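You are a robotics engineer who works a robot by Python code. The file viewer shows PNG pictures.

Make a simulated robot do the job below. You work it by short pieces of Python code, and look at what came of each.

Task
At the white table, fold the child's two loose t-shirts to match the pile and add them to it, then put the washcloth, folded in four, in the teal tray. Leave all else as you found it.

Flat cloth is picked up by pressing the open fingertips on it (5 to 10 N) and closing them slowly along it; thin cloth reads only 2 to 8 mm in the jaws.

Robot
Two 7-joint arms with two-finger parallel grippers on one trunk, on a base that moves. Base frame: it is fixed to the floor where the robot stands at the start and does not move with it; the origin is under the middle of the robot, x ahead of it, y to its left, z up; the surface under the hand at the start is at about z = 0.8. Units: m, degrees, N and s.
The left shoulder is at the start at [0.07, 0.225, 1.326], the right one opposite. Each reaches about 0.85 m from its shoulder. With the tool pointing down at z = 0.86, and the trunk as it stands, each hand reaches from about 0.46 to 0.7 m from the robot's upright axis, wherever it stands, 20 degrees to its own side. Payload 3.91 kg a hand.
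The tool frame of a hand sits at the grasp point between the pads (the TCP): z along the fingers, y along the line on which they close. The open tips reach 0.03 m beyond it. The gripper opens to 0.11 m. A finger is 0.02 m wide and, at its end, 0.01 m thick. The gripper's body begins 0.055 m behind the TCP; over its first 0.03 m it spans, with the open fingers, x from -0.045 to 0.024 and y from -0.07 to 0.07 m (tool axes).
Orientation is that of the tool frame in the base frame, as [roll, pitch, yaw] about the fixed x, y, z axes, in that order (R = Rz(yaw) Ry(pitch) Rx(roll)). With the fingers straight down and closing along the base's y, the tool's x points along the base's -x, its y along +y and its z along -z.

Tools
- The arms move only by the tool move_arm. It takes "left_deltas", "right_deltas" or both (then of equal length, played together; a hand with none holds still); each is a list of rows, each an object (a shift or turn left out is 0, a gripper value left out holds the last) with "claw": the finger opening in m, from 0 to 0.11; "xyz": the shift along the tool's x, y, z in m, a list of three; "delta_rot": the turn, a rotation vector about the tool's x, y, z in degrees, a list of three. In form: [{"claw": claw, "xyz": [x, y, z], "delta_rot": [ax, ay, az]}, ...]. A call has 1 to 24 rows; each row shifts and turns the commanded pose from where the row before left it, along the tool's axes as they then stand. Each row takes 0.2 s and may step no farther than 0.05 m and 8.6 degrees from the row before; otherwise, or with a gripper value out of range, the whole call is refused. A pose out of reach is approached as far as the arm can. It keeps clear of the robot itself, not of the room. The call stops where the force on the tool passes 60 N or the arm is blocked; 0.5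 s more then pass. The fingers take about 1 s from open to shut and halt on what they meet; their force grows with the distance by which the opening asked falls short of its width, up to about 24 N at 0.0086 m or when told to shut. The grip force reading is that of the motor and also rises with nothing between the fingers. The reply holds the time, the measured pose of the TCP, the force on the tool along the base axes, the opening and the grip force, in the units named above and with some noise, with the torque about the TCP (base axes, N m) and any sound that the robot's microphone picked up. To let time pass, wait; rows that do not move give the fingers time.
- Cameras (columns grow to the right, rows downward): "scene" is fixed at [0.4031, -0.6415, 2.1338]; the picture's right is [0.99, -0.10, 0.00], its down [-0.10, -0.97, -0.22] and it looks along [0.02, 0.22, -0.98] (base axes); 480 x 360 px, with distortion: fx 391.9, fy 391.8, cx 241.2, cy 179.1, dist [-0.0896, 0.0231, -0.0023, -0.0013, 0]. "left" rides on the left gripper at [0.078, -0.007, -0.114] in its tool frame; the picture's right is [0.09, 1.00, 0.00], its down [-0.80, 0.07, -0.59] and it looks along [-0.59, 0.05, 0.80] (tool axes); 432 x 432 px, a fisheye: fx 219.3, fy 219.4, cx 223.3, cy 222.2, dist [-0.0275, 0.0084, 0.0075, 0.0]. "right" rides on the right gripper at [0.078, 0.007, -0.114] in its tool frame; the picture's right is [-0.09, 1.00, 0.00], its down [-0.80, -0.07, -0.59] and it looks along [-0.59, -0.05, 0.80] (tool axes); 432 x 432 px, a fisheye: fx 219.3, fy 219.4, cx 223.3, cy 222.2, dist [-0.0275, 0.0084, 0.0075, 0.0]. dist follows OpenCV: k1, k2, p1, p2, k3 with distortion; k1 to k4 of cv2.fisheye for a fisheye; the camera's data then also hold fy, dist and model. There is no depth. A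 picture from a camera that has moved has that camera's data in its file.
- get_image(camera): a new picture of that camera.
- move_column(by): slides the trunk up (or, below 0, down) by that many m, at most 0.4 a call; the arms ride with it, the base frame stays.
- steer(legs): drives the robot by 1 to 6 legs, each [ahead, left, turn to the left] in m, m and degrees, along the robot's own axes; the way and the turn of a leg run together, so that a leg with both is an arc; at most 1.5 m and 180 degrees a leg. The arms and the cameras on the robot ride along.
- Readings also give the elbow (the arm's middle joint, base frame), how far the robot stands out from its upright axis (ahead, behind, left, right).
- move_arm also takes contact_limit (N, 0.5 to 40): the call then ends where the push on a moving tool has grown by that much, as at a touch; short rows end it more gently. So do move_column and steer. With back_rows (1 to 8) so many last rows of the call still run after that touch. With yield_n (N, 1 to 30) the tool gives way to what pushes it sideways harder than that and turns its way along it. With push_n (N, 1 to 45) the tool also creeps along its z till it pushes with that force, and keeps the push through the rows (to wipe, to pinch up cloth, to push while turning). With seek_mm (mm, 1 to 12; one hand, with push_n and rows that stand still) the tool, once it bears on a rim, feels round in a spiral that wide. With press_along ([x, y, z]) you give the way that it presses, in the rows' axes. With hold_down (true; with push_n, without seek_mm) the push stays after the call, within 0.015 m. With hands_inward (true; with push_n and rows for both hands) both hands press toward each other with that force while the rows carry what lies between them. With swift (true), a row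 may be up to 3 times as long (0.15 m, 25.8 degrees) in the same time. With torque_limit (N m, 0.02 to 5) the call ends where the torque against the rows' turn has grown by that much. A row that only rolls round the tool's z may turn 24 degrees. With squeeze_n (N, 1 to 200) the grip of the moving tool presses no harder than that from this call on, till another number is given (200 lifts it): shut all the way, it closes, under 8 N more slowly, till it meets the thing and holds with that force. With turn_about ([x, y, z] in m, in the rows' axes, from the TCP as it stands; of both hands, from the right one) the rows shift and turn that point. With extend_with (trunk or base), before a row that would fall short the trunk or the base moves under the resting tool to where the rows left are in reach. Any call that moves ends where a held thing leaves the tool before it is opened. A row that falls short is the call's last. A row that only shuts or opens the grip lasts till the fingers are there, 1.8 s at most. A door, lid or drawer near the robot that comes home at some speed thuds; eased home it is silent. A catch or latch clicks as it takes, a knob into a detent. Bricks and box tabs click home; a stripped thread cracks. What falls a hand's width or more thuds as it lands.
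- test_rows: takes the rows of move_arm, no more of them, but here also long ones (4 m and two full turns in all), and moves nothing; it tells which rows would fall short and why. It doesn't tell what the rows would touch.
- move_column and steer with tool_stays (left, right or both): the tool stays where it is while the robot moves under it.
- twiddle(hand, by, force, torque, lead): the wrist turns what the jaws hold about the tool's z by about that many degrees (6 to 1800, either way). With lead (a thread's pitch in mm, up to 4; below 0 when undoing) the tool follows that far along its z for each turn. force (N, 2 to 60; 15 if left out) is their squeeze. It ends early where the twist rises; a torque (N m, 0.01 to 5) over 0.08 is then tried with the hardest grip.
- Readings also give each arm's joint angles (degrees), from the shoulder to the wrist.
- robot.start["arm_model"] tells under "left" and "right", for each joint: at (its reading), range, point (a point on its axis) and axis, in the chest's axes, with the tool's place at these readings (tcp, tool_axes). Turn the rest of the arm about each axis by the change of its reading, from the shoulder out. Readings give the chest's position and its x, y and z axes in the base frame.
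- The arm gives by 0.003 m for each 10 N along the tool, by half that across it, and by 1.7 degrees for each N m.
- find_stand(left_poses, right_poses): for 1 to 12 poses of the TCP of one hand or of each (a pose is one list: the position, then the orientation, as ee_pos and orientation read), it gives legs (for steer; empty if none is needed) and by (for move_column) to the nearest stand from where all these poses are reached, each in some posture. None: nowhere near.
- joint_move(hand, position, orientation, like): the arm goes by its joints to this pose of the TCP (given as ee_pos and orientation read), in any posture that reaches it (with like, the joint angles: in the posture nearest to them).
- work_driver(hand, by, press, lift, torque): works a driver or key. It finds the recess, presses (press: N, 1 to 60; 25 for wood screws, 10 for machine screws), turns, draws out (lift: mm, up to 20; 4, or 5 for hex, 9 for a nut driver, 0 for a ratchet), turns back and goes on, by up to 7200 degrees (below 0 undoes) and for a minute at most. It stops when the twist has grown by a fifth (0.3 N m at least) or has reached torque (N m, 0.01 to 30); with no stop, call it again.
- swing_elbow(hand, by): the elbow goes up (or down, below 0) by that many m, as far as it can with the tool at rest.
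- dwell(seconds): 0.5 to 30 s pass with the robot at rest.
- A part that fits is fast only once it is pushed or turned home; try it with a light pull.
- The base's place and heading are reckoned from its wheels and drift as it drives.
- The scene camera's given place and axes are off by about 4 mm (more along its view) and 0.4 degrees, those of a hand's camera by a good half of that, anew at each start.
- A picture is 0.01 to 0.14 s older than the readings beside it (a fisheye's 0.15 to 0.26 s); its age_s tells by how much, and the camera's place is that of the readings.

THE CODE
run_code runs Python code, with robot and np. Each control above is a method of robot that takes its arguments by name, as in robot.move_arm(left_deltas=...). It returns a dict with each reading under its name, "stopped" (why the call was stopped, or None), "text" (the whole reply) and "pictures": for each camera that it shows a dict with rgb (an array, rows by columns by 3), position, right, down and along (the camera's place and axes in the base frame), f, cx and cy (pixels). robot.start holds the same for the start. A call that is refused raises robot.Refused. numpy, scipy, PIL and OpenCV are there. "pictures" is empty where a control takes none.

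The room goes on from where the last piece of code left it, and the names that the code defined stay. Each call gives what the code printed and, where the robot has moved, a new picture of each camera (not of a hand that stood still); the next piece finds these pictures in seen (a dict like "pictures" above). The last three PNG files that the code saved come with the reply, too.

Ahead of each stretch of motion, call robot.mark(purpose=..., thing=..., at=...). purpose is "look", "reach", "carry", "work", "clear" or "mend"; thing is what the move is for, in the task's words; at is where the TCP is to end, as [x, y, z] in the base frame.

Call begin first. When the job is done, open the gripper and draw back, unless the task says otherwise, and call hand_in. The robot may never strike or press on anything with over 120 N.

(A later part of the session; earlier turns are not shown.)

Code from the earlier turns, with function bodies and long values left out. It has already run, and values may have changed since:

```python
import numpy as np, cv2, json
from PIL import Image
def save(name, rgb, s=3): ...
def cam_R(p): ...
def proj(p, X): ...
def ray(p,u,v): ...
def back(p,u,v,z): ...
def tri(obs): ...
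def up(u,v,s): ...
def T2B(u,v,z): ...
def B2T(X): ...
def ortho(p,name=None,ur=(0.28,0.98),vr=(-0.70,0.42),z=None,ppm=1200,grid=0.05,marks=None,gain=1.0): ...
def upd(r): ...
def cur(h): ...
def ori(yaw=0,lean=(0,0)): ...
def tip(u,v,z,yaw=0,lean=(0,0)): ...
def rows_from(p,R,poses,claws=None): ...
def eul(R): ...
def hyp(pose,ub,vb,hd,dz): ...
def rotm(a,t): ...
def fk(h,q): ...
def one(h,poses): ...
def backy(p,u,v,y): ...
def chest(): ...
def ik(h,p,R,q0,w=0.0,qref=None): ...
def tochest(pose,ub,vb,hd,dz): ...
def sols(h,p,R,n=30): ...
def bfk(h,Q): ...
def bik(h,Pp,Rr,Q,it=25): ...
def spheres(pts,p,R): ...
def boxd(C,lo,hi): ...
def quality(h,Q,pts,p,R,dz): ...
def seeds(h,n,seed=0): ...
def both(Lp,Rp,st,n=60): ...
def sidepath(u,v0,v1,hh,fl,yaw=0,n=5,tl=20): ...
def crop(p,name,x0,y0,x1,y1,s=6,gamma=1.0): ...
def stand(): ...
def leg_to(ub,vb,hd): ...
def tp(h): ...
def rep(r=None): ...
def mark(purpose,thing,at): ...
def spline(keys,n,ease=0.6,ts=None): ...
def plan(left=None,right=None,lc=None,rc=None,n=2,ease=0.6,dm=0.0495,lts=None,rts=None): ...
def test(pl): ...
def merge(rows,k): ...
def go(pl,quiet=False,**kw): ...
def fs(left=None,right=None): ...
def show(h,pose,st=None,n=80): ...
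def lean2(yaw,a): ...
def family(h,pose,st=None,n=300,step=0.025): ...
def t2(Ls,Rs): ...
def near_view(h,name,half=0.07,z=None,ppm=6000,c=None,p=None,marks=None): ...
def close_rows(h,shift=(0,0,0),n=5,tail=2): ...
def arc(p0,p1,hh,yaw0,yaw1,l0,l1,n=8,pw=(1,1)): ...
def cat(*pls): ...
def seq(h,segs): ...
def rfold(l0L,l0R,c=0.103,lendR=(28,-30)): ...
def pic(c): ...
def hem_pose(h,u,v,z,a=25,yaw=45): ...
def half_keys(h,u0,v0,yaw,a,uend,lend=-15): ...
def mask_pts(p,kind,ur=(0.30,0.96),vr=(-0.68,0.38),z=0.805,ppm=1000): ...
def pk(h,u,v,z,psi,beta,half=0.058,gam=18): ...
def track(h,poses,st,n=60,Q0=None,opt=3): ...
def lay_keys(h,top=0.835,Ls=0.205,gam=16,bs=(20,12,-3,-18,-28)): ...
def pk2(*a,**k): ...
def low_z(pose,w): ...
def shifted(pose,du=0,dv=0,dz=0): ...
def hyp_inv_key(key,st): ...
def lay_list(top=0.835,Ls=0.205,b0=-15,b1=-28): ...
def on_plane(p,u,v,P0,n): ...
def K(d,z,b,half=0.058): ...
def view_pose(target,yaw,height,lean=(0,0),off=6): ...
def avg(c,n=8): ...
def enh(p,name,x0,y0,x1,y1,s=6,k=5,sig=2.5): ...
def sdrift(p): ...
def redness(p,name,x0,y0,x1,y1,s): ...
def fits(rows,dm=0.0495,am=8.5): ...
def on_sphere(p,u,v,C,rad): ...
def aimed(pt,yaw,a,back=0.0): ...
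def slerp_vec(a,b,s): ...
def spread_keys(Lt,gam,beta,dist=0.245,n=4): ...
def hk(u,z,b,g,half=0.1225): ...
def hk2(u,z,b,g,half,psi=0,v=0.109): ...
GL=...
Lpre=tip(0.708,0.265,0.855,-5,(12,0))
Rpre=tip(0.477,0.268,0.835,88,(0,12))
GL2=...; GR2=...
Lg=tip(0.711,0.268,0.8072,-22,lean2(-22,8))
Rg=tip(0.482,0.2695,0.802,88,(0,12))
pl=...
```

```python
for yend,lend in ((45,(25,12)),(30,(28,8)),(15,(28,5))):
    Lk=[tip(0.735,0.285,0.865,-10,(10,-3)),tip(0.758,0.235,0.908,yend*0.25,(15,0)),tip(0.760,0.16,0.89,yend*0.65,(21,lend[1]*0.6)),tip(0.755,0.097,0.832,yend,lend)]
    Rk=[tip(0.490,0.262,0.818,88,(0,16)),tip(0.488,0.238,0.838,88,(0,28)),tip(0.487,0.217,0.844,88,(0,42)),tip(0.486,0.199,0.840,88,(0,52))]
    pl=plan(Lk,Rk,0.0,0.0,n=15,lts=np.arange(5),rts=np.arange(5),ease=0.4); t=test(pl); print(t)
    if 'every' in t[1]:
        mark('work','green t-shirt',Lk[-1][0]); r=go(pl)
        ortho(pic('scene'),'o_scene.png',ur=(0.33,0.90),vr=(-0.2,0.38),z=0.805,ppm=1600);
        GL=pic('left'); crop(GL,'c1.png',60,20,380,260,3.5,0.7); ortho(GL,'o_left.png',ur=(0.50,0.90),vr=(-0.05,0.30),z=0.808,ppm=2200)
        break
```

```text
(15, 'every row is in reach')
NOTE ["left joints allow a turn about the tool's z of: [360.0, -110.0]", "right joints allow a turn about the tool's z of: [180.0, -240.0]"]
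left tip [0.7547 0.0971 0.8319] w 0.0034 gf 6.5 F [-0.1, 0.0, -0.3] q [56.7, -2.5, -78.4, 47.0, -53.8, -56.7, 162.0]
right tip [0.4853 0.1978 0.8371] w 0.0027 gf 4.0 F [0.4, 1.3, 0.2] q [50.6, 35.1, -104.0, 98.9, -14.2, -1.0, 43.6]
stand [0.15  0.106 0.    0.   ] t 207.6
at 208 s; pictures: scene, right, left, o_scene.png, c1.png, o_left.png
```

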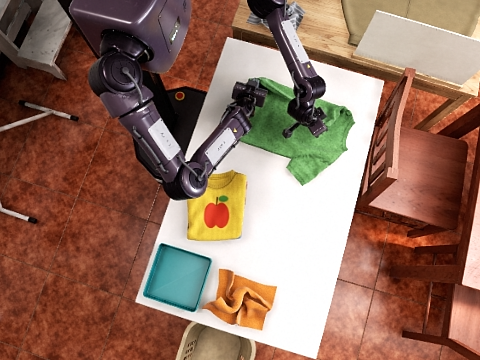

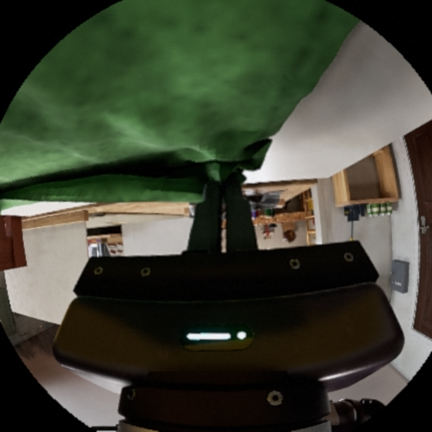

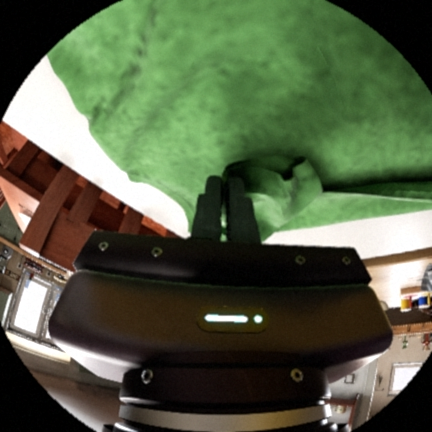

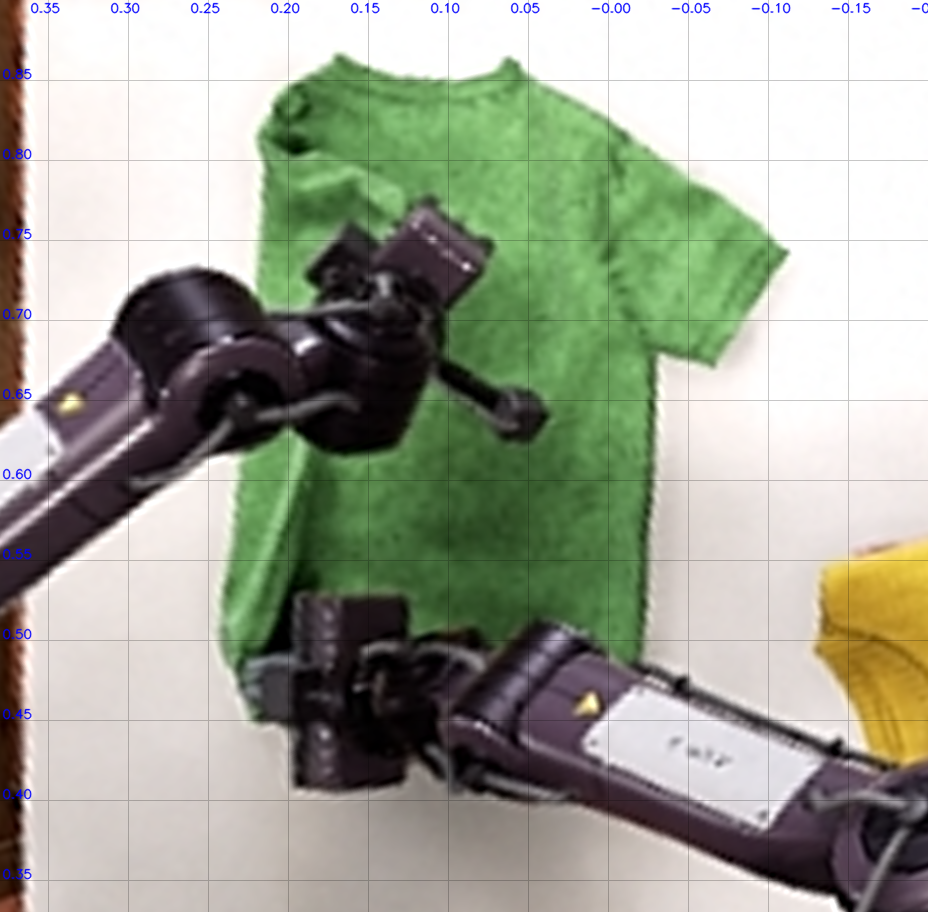

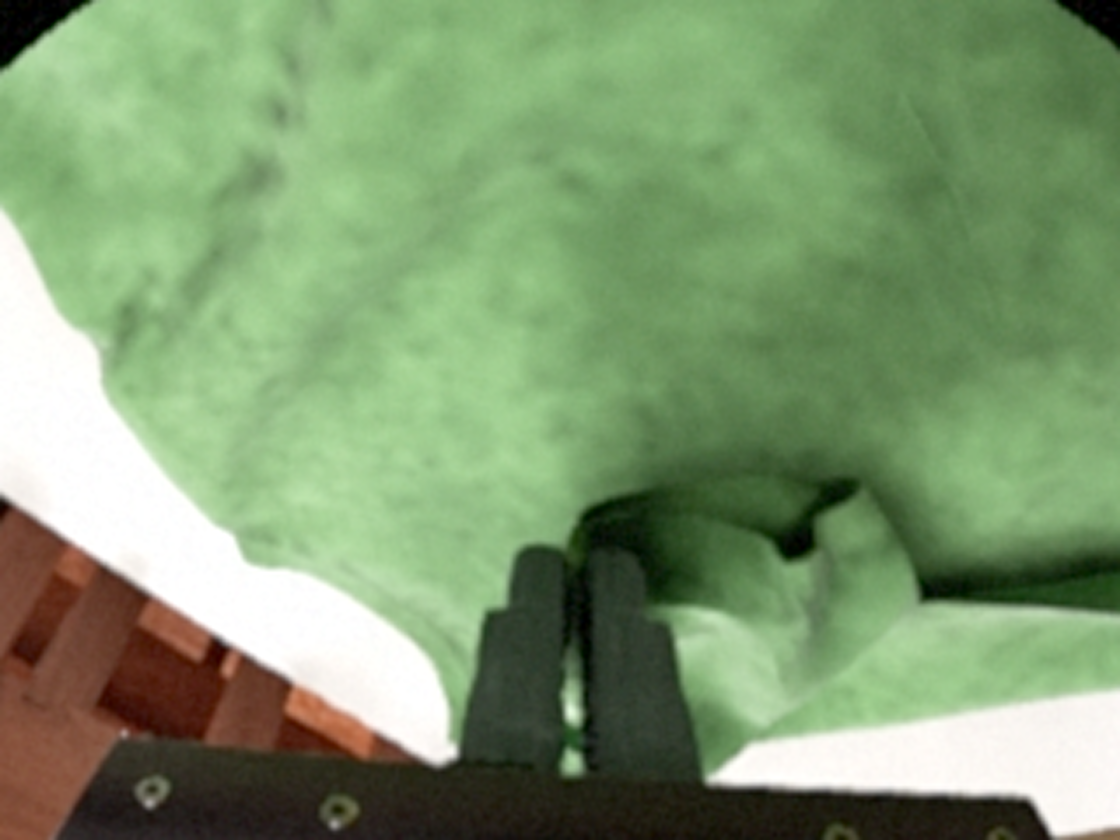

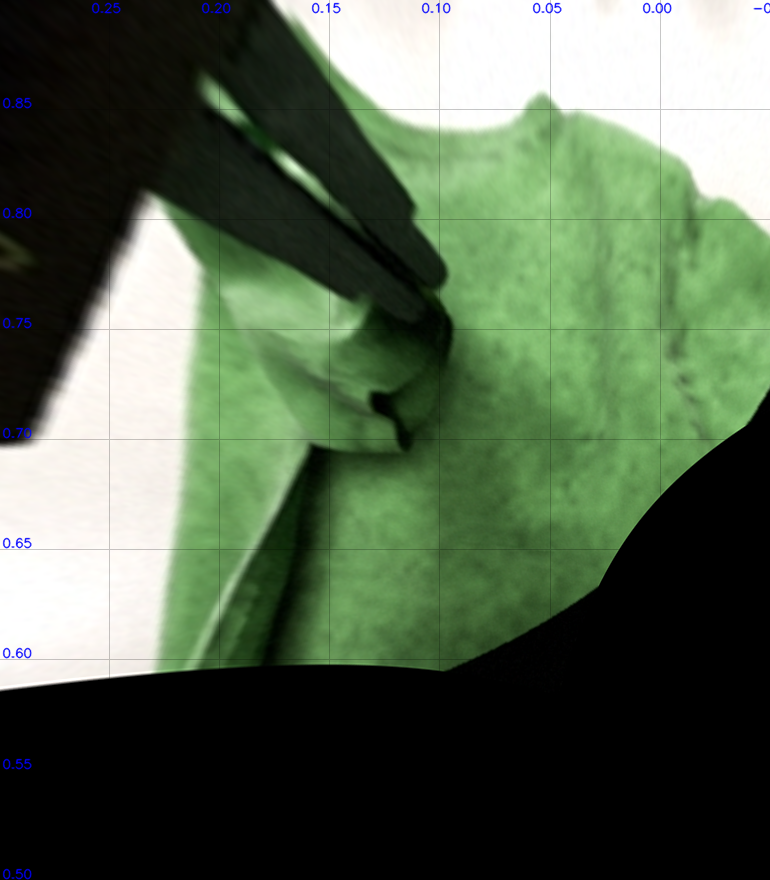

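```python
La=tip(0.750,0.067,0.822,45,(27,10)); Ra=tip(0.484,0.170,0.835,88,(0,52))
pl=plan([La],[Ra],n=4); t=test(pl); print(t)
if 'every' in t[1]:
    mark('work','green t-shirt',La[0]); r=go(pl)
    ortho(pic('scene'),'o_scene.png',ur=(0.33,0.90),vr=(-0.2,0.38),z=0.805,ppm=1600);
    GL=pic('left'); ortho(GL,'o_left.png',ur=(0.50,0.90),vr=(-0.05,0.30),z=0.808,ppm=2200)
    crop(pic('right'),'c1.png',40,90,330,250,4,0.6)
```

```text
(4, 'every row is in reach')
NOTE ["left joints allow a turn about the tool's z of: [190.0, -90.0]", "right joints allow a turn about the tool's z of: [180.0, -240.0]"]
left tip [0.7502 0.0667 0.822 ] w 0.0034 gf 6.7 F [0.3, 1.8, -0.1] q [53.1, -5.2, -76.0, 45.5, -44.6, -59.8, 154.0]
right tip [0.484  0.1698 0.8357] w 0.0027 gf 4.1 F [-0.8, 1.9, -1.0] q [51.2, 39.3, -104.5, 100.4, -14.7, 1.8, 42.4]
stand [0.15  0.106 0.    0.   ] t 209.2
at 209 s; pictures: scene, right, left, o_scene.png, o_left.png, c1.png
```

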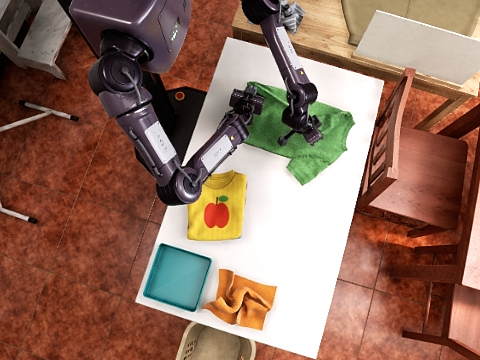

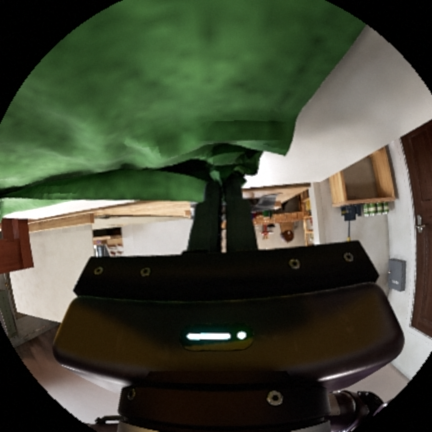

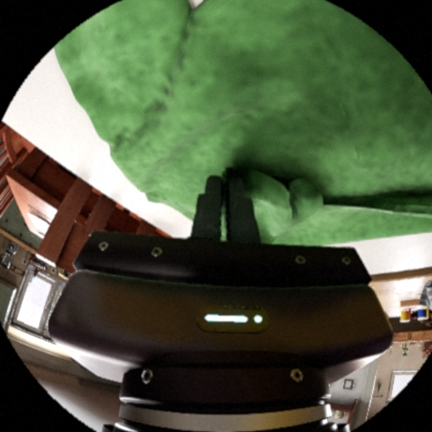

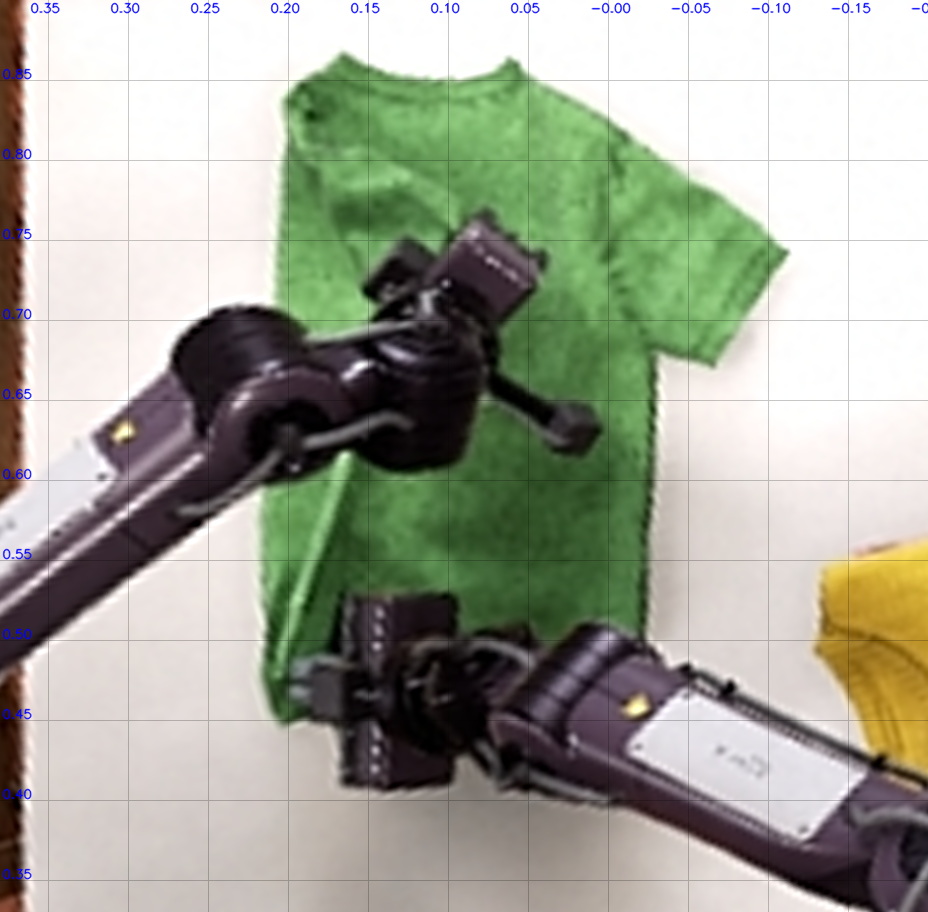

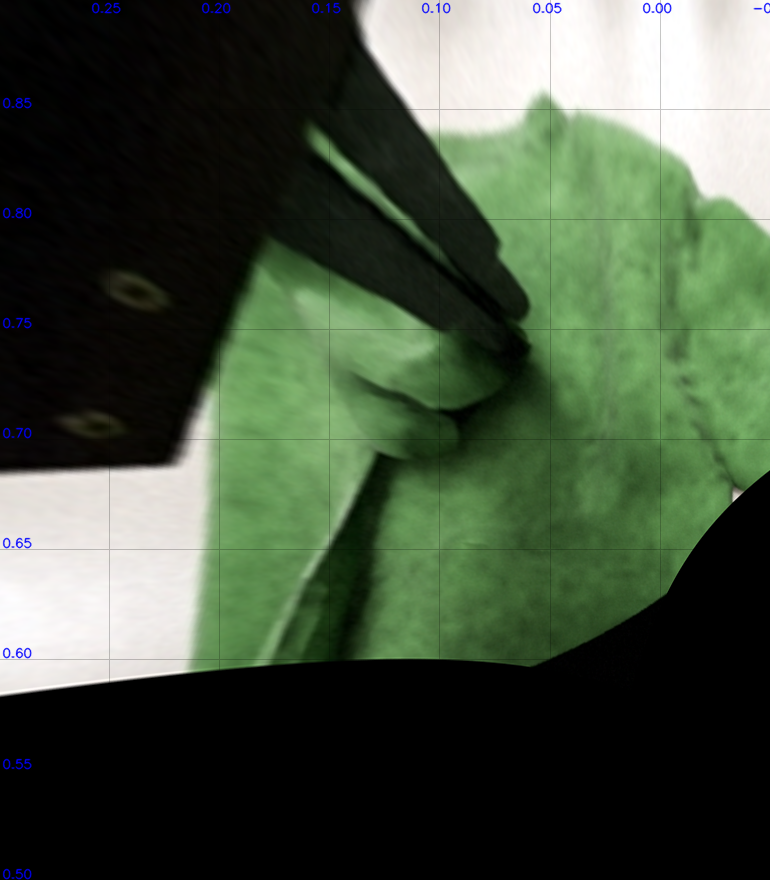

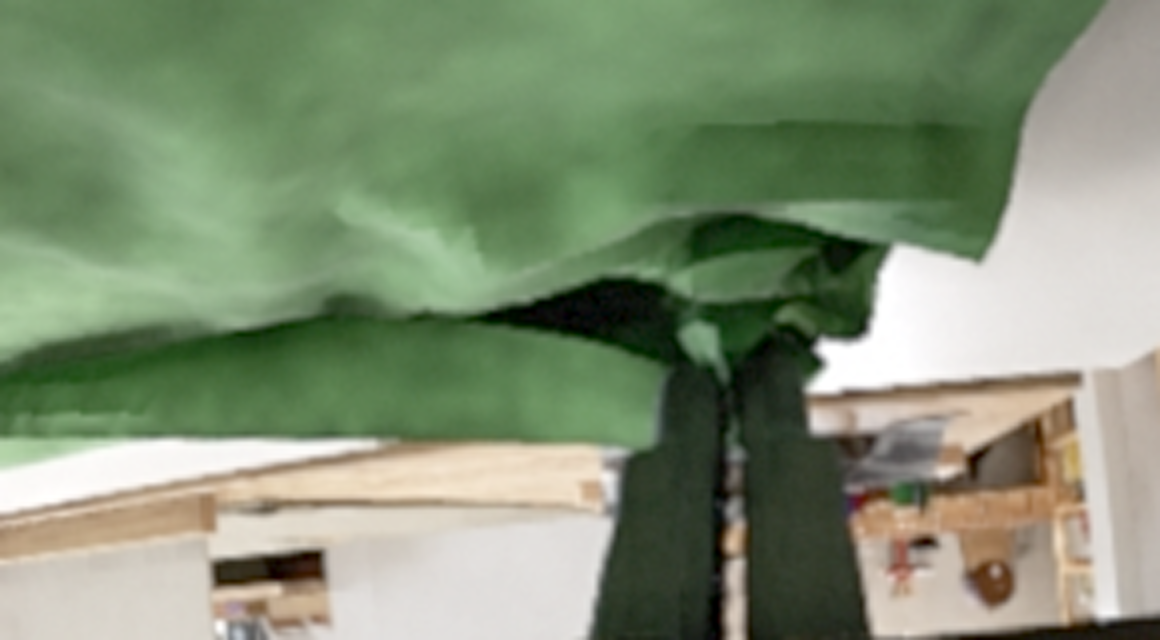

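```python
La=tip(0.749,0.064,0.821,45,(27,10)); Ra=tip(0.481,0.163,0.830,88,(0,52))
Lb=[tip(0.735,0.055,0.86,35,(26,6))]; Rb=[tip(0.479,0.118,0.823,88,(0,50))]
Lc=[tip(0.66,0.12,0.905,-10,(20,-3)),tip(0.585,0.20,0.905,-45,(12,-5))]; Rc=[tip(0.49,0.04,0.85,85,(3,42)),tip(0.58,-0.10,0.895,70,(12,28))]
pl={'left_deltas':seq('left',[([La],4,0.022,0),(Lb,3,0.022,0.2),(Lc,12,0.022,0.2)]),'right_deltas':seq('right',[([Ra],4,0.017,0),(Rb,3,0.017,0),(Rc,12,0.028,0.3)])}
print([fits(v) for v in pl.values()]); t=test(pl); print(t)
if 'every' in t[1]:
    mark('clear','green t-shirt',Rc[-1][0]); r=go(pl)
    ortho(pic('scene'),'o_scene.png',ur=(0.33,0.90),vr=(-0.2,0.38),z=0.805,ppm=1600);
    GL=avg('left',4); GR=avg('right',4); crop(GL,'c1.png',20,0,420,260,3,0.7); crop(GR,'c2.png',20,60,420,260,3,0.7)
```

```text
[True, True]
(19, 'every row is in reach')
NOTE ["left joints allow a turn about the tool's z of: [300.0, -70.0]", "right joints allow a turn about the tool's z of: [120.0, -230.0]"]
left tip [0.585  0.2008 0.9046] w 0.0217 gf 0.0 F [0.2, 0.5, 0.0] q [64.4, 39.3, -85.9, 109.1, -73.6, -31.4, 108.0]
right tip [ 0.5796 -0.1008  0.8963] w 0.0277 gf 0.2 F [1.2, 1.9, -0.6] q [70.0, 72.7, -102.3, 111.9, -36.4, -0.3, 51.4]
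stand [ 0.15   0.106  0.    -0.001] t 213.6
at 214 s; pictures: scene, right, left, o_scene.png, c1.png, c2.png
```

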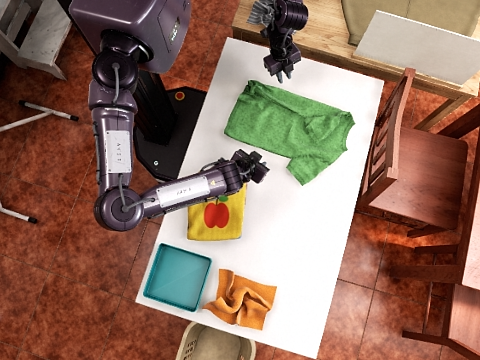

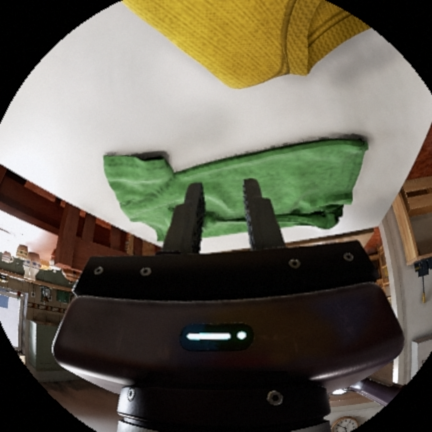

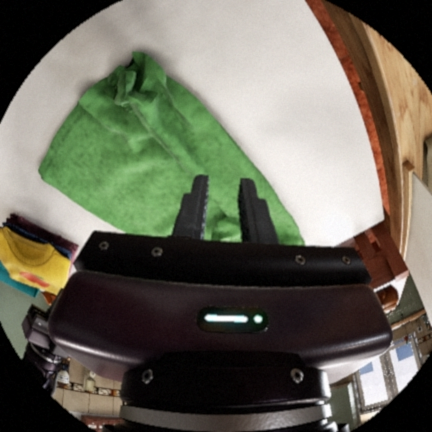

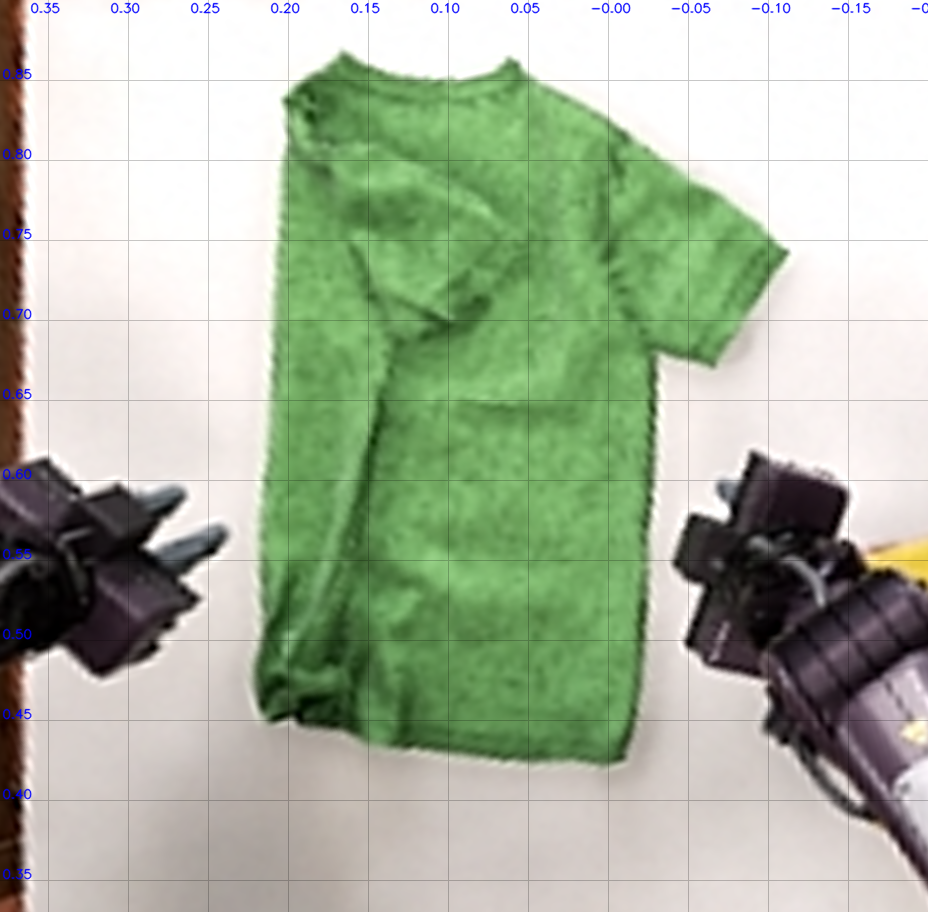

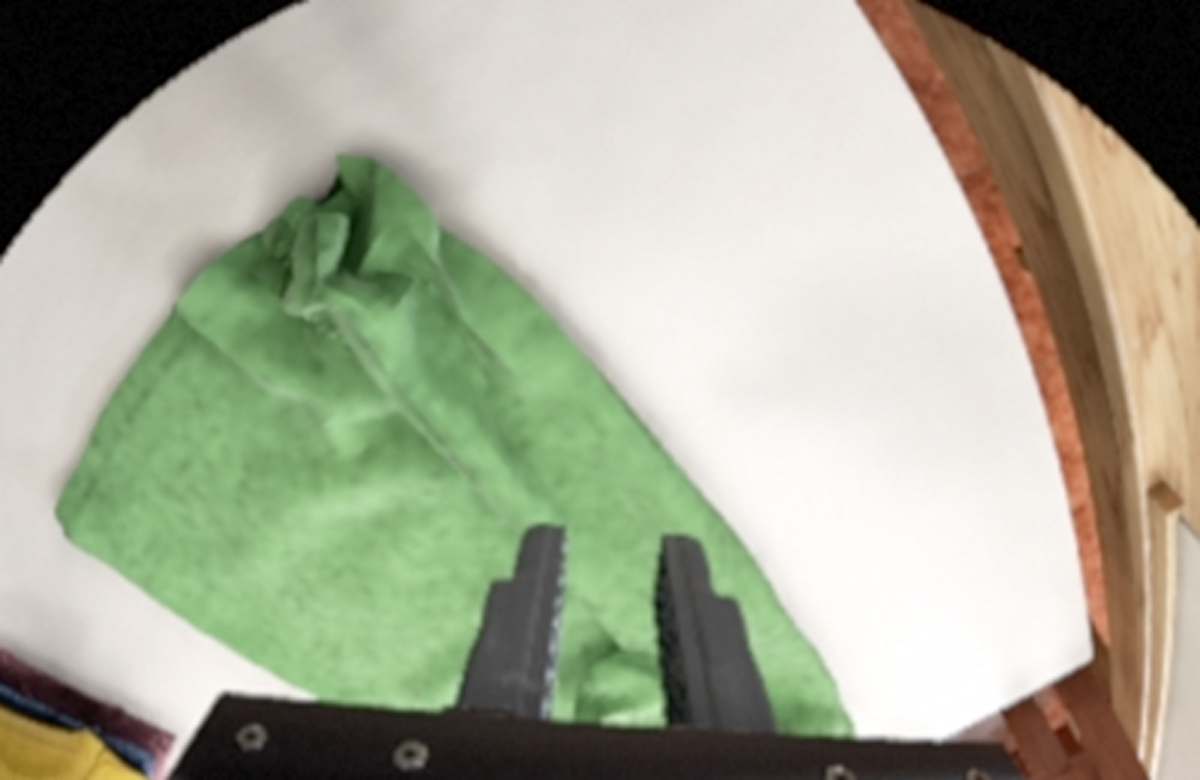

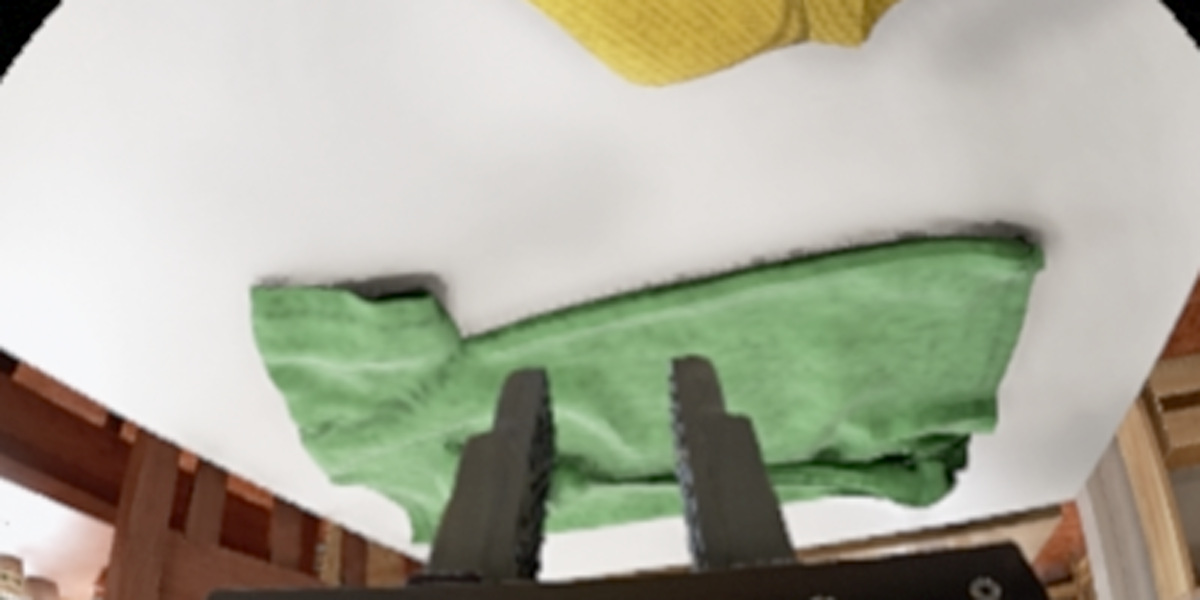

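```python
ps=avg('scene',6)
ortho(ps,'s.png',ur=(0.35,0.95),vr=(-0.25,0.35),ppm=1500)
pl_=pic('left'); pr_=pic('right')
Image.fromarray(np.hstack([pl_['rgb'],pr_['rgb']])).resize((1728,864),Image.LANCZOS).save('h.png')
ortho(pr_,'r.png',ur=(0.55,0.9),vr=(-0.2,0.15),ppm=2600,grid=0.02)
rep()
```

```text
left tip [0.585  0.2008 0.9046] w 0.0217 gf 0.0 F [0.2, 0.5, 0.0] q [64.4, 39.3, -85.9, 109.1, -73.6, -31.4, 108.0]
right tip [ 0.5796 -0.1008  0.8963] w 0.0277 gf 0.2 F [1.2, 1.9, -0.6] q [70.0, 72.7, -102.3, 111.9, -36.4, -0.3, 51.4]
stand [ 0.15   0.106  0.    -0.001] t 213.6
at 214 s; pictures: s.png, h.png, r.png
```

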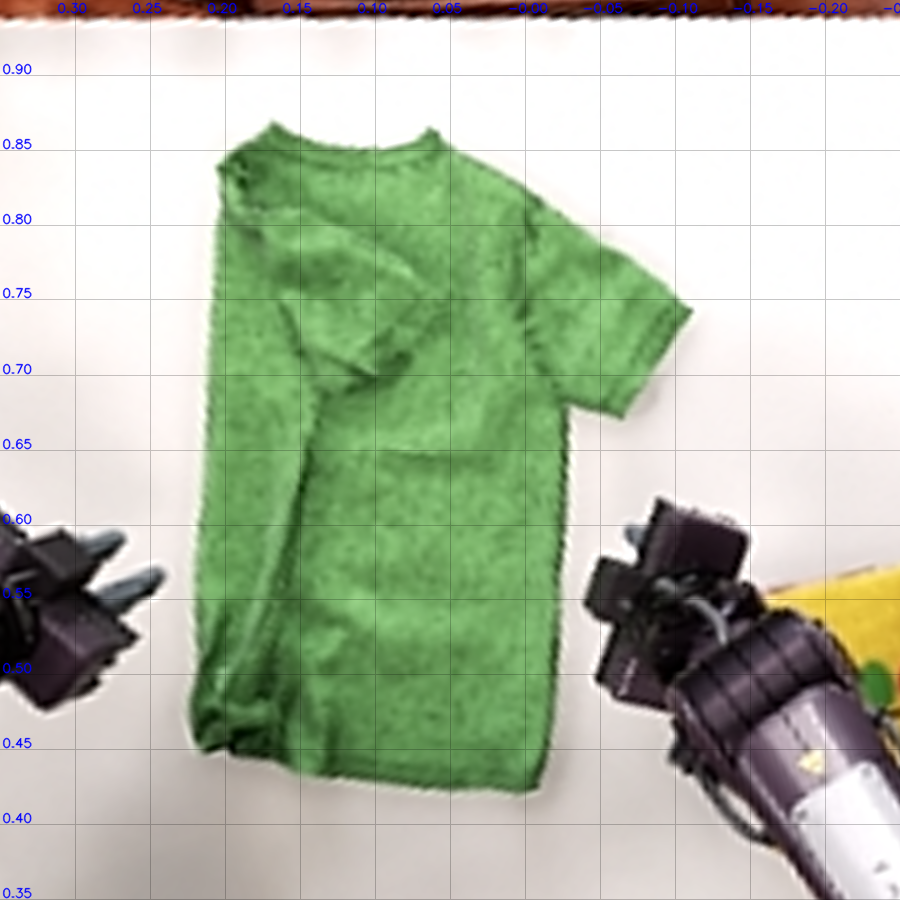

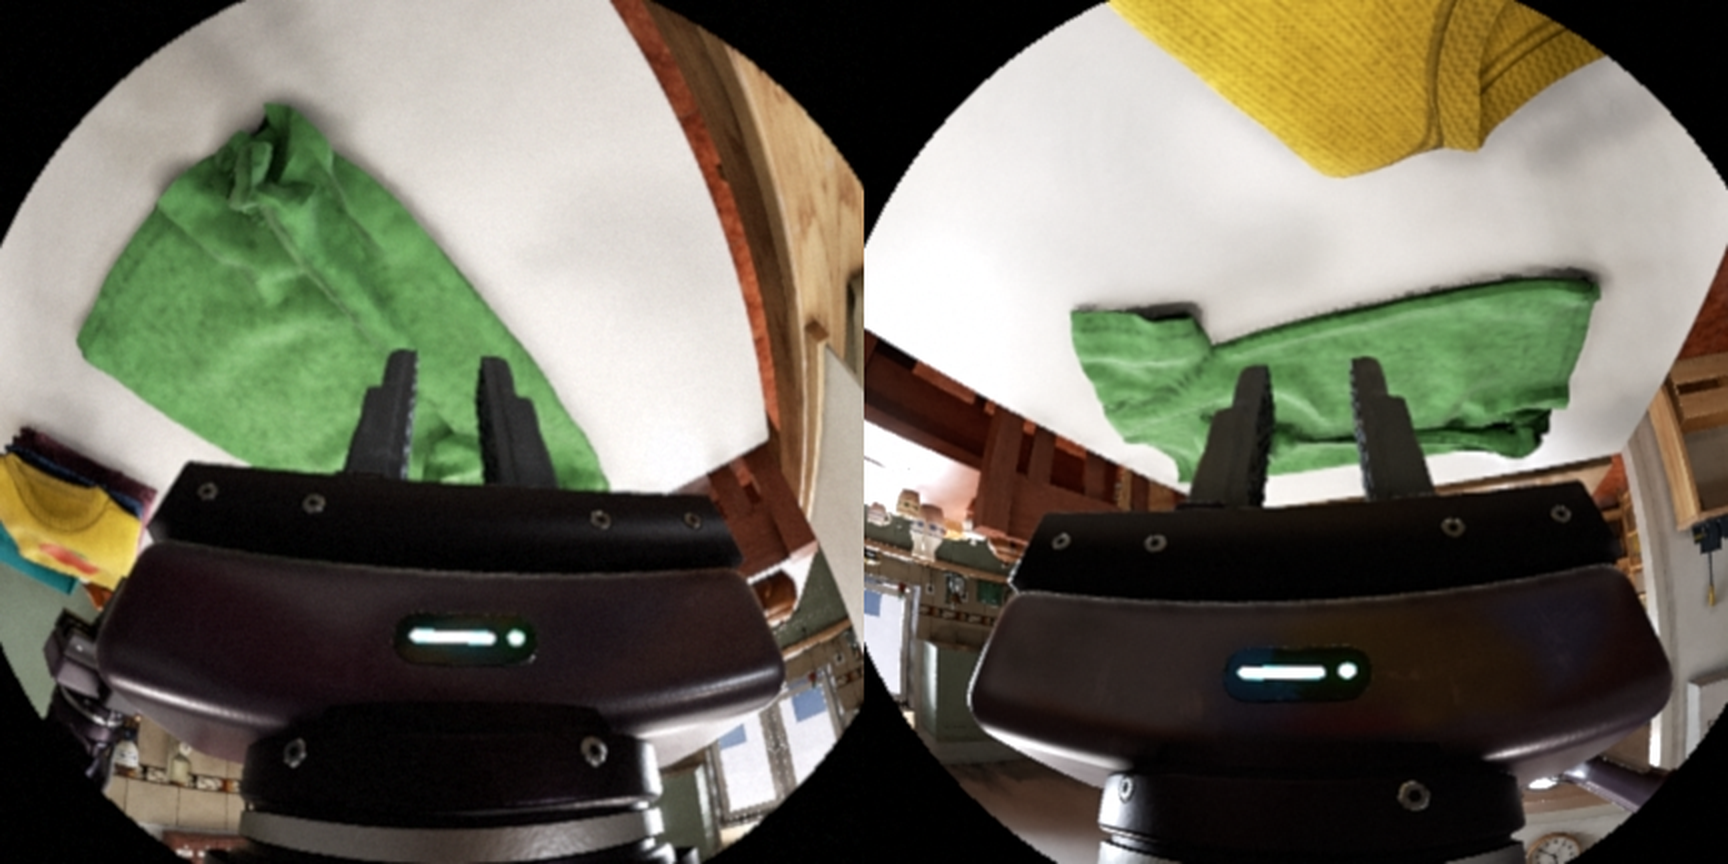

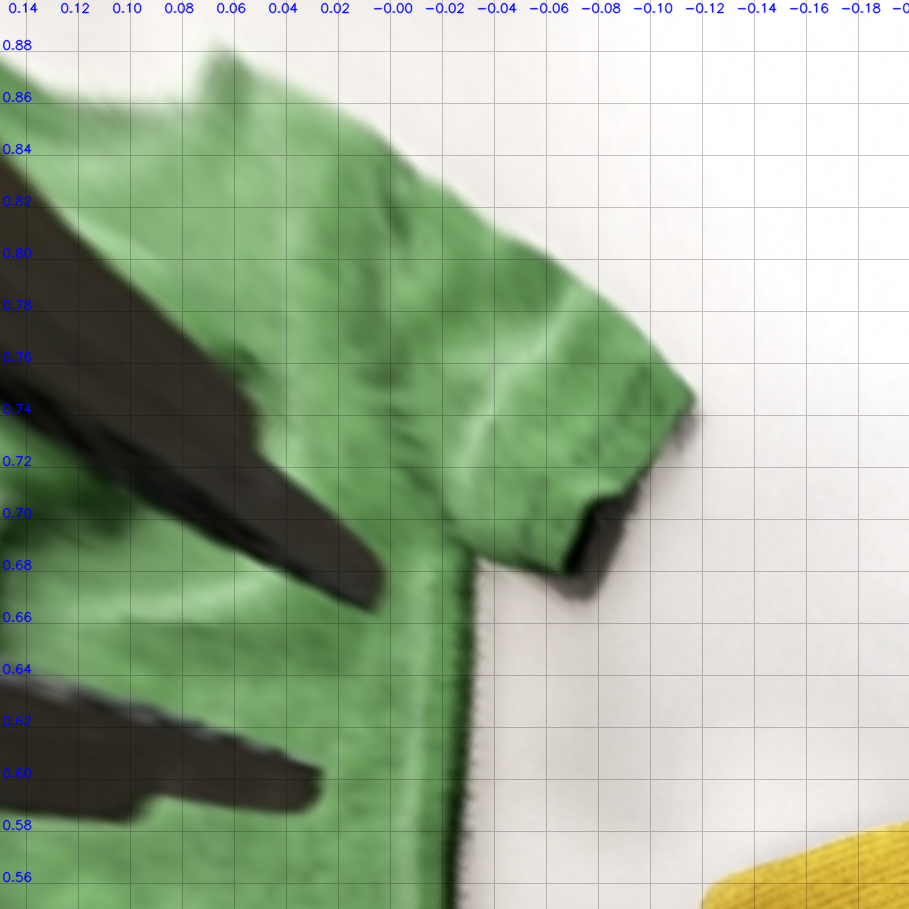

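```python
pl_=avg('left',5); pr_=avg('right',5)
def zoom(p,c,r,s,name=None,g=1.4):
    x,y=c; im=p['rgb'][max(0,y-r):y+r,max(0,x-r):x+r]
    im=np.clip(im.astype(float)*g,0,255).astype(np.uint8)
    im=Image.fromarray(im).resize((im.shape[1]*s,im.shape[0]*s),Image.BICUBIC)
    if name: im.save(name)
    return im
zoom(pl_,(135,95),60,8,'a.png')
zoom(pr_,(325,205),45,10,'b.png',g=1.8)
ortho(pl_,'c.png',ur=(0.38,0.62),vr=(0.02,0.26),ppm=4000,grid=0.02,z=0.815,gain=1.3)
```

```text
at 214 s; pictures: a.png, b.png, c.png
```

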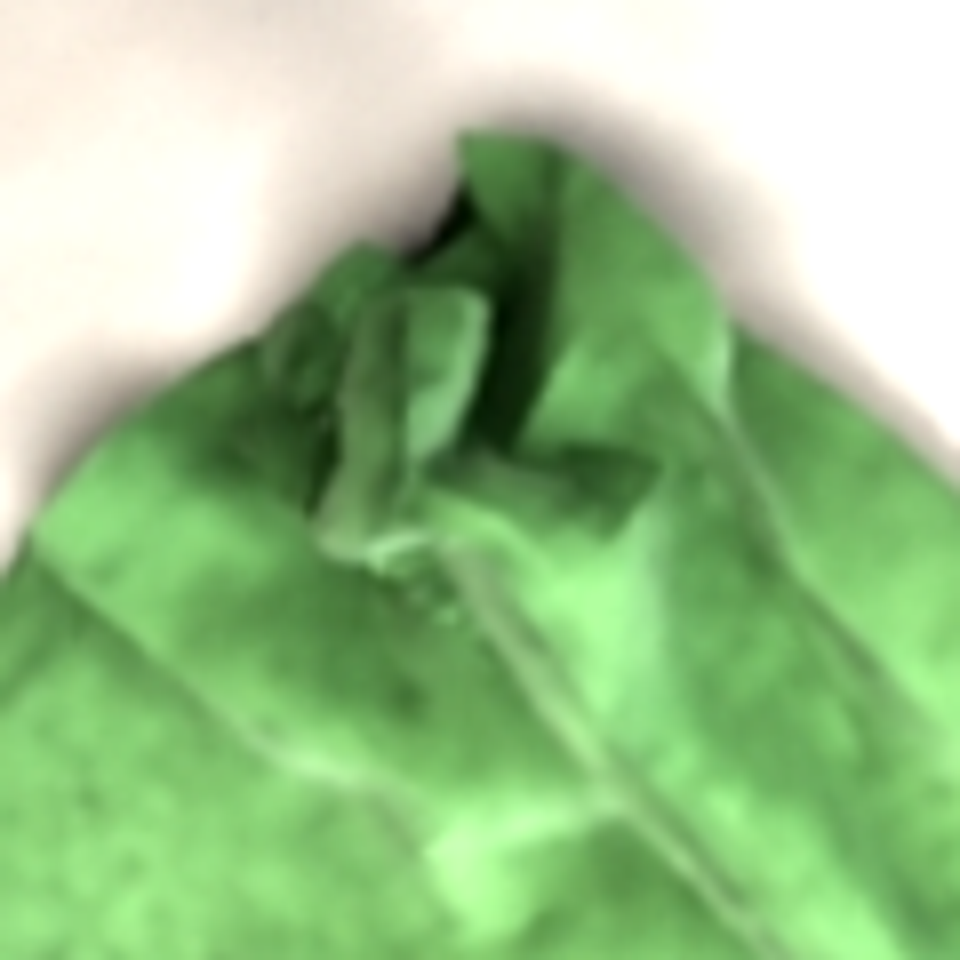

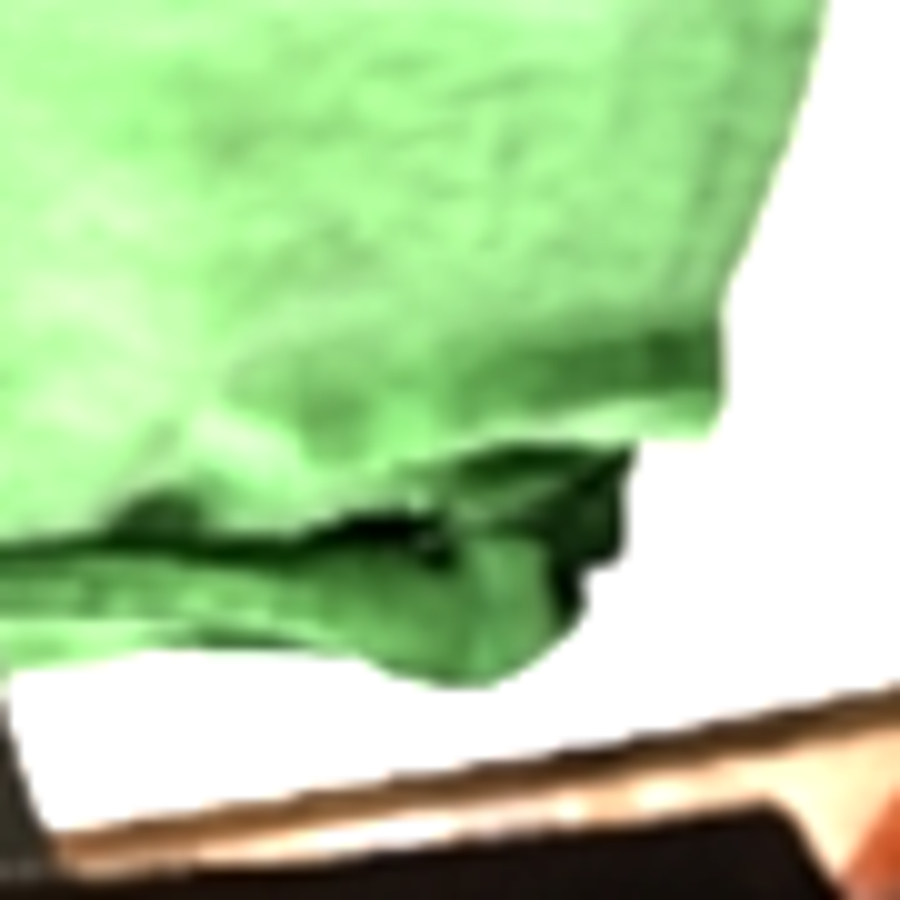

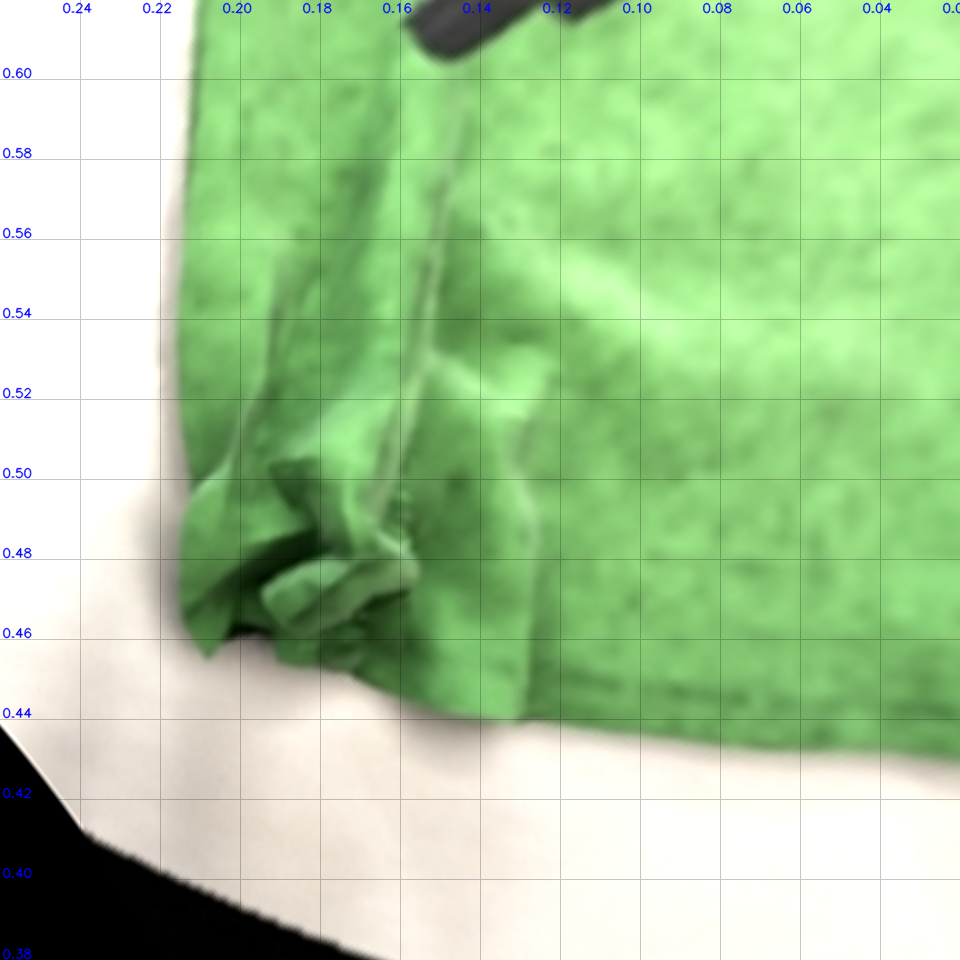

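```python
try:
    print(tri([(pl_,75+330/8,35+540/8),(pr_,280+470/10,160+530/10)]))
    print(tri([(pl_,75+480/8,35+300/8),(pr_,280+580/10,160+610/10)]))
except Exception as e: print(e)
# right hem corner
print(tri([(pl_,39.5,175),(pr_,367.5,143)]))
ortho(pr_,'r.png',ur=(0.38,0.62),vr=(-0.1,0.26),ppm=2800,grid=0.02,z=0.808,gain=1.2)
ortho(pl_,'c.png',ur=(0.38,0.62),vr=(-0.1,0.26),ppm=2800,grid=0.02,z=0.808,gain=1.2)
```

```text
(array([ 0.5063061 , -0.03904573,  0.82080681]), [0.00390403613618065, 0.0039040361361807456])
(array([5.07988571e-01, 1.13924487e-04, 8.26005996e-01]), [0.005297287572817398, 0.0052972875728174084])
(array([ 0.39080295, -0.17816218,  0.81099055]), [0.003611548845811471, 0.0036115488458115224])
at 214 s; pictures: r.png, c.png
```

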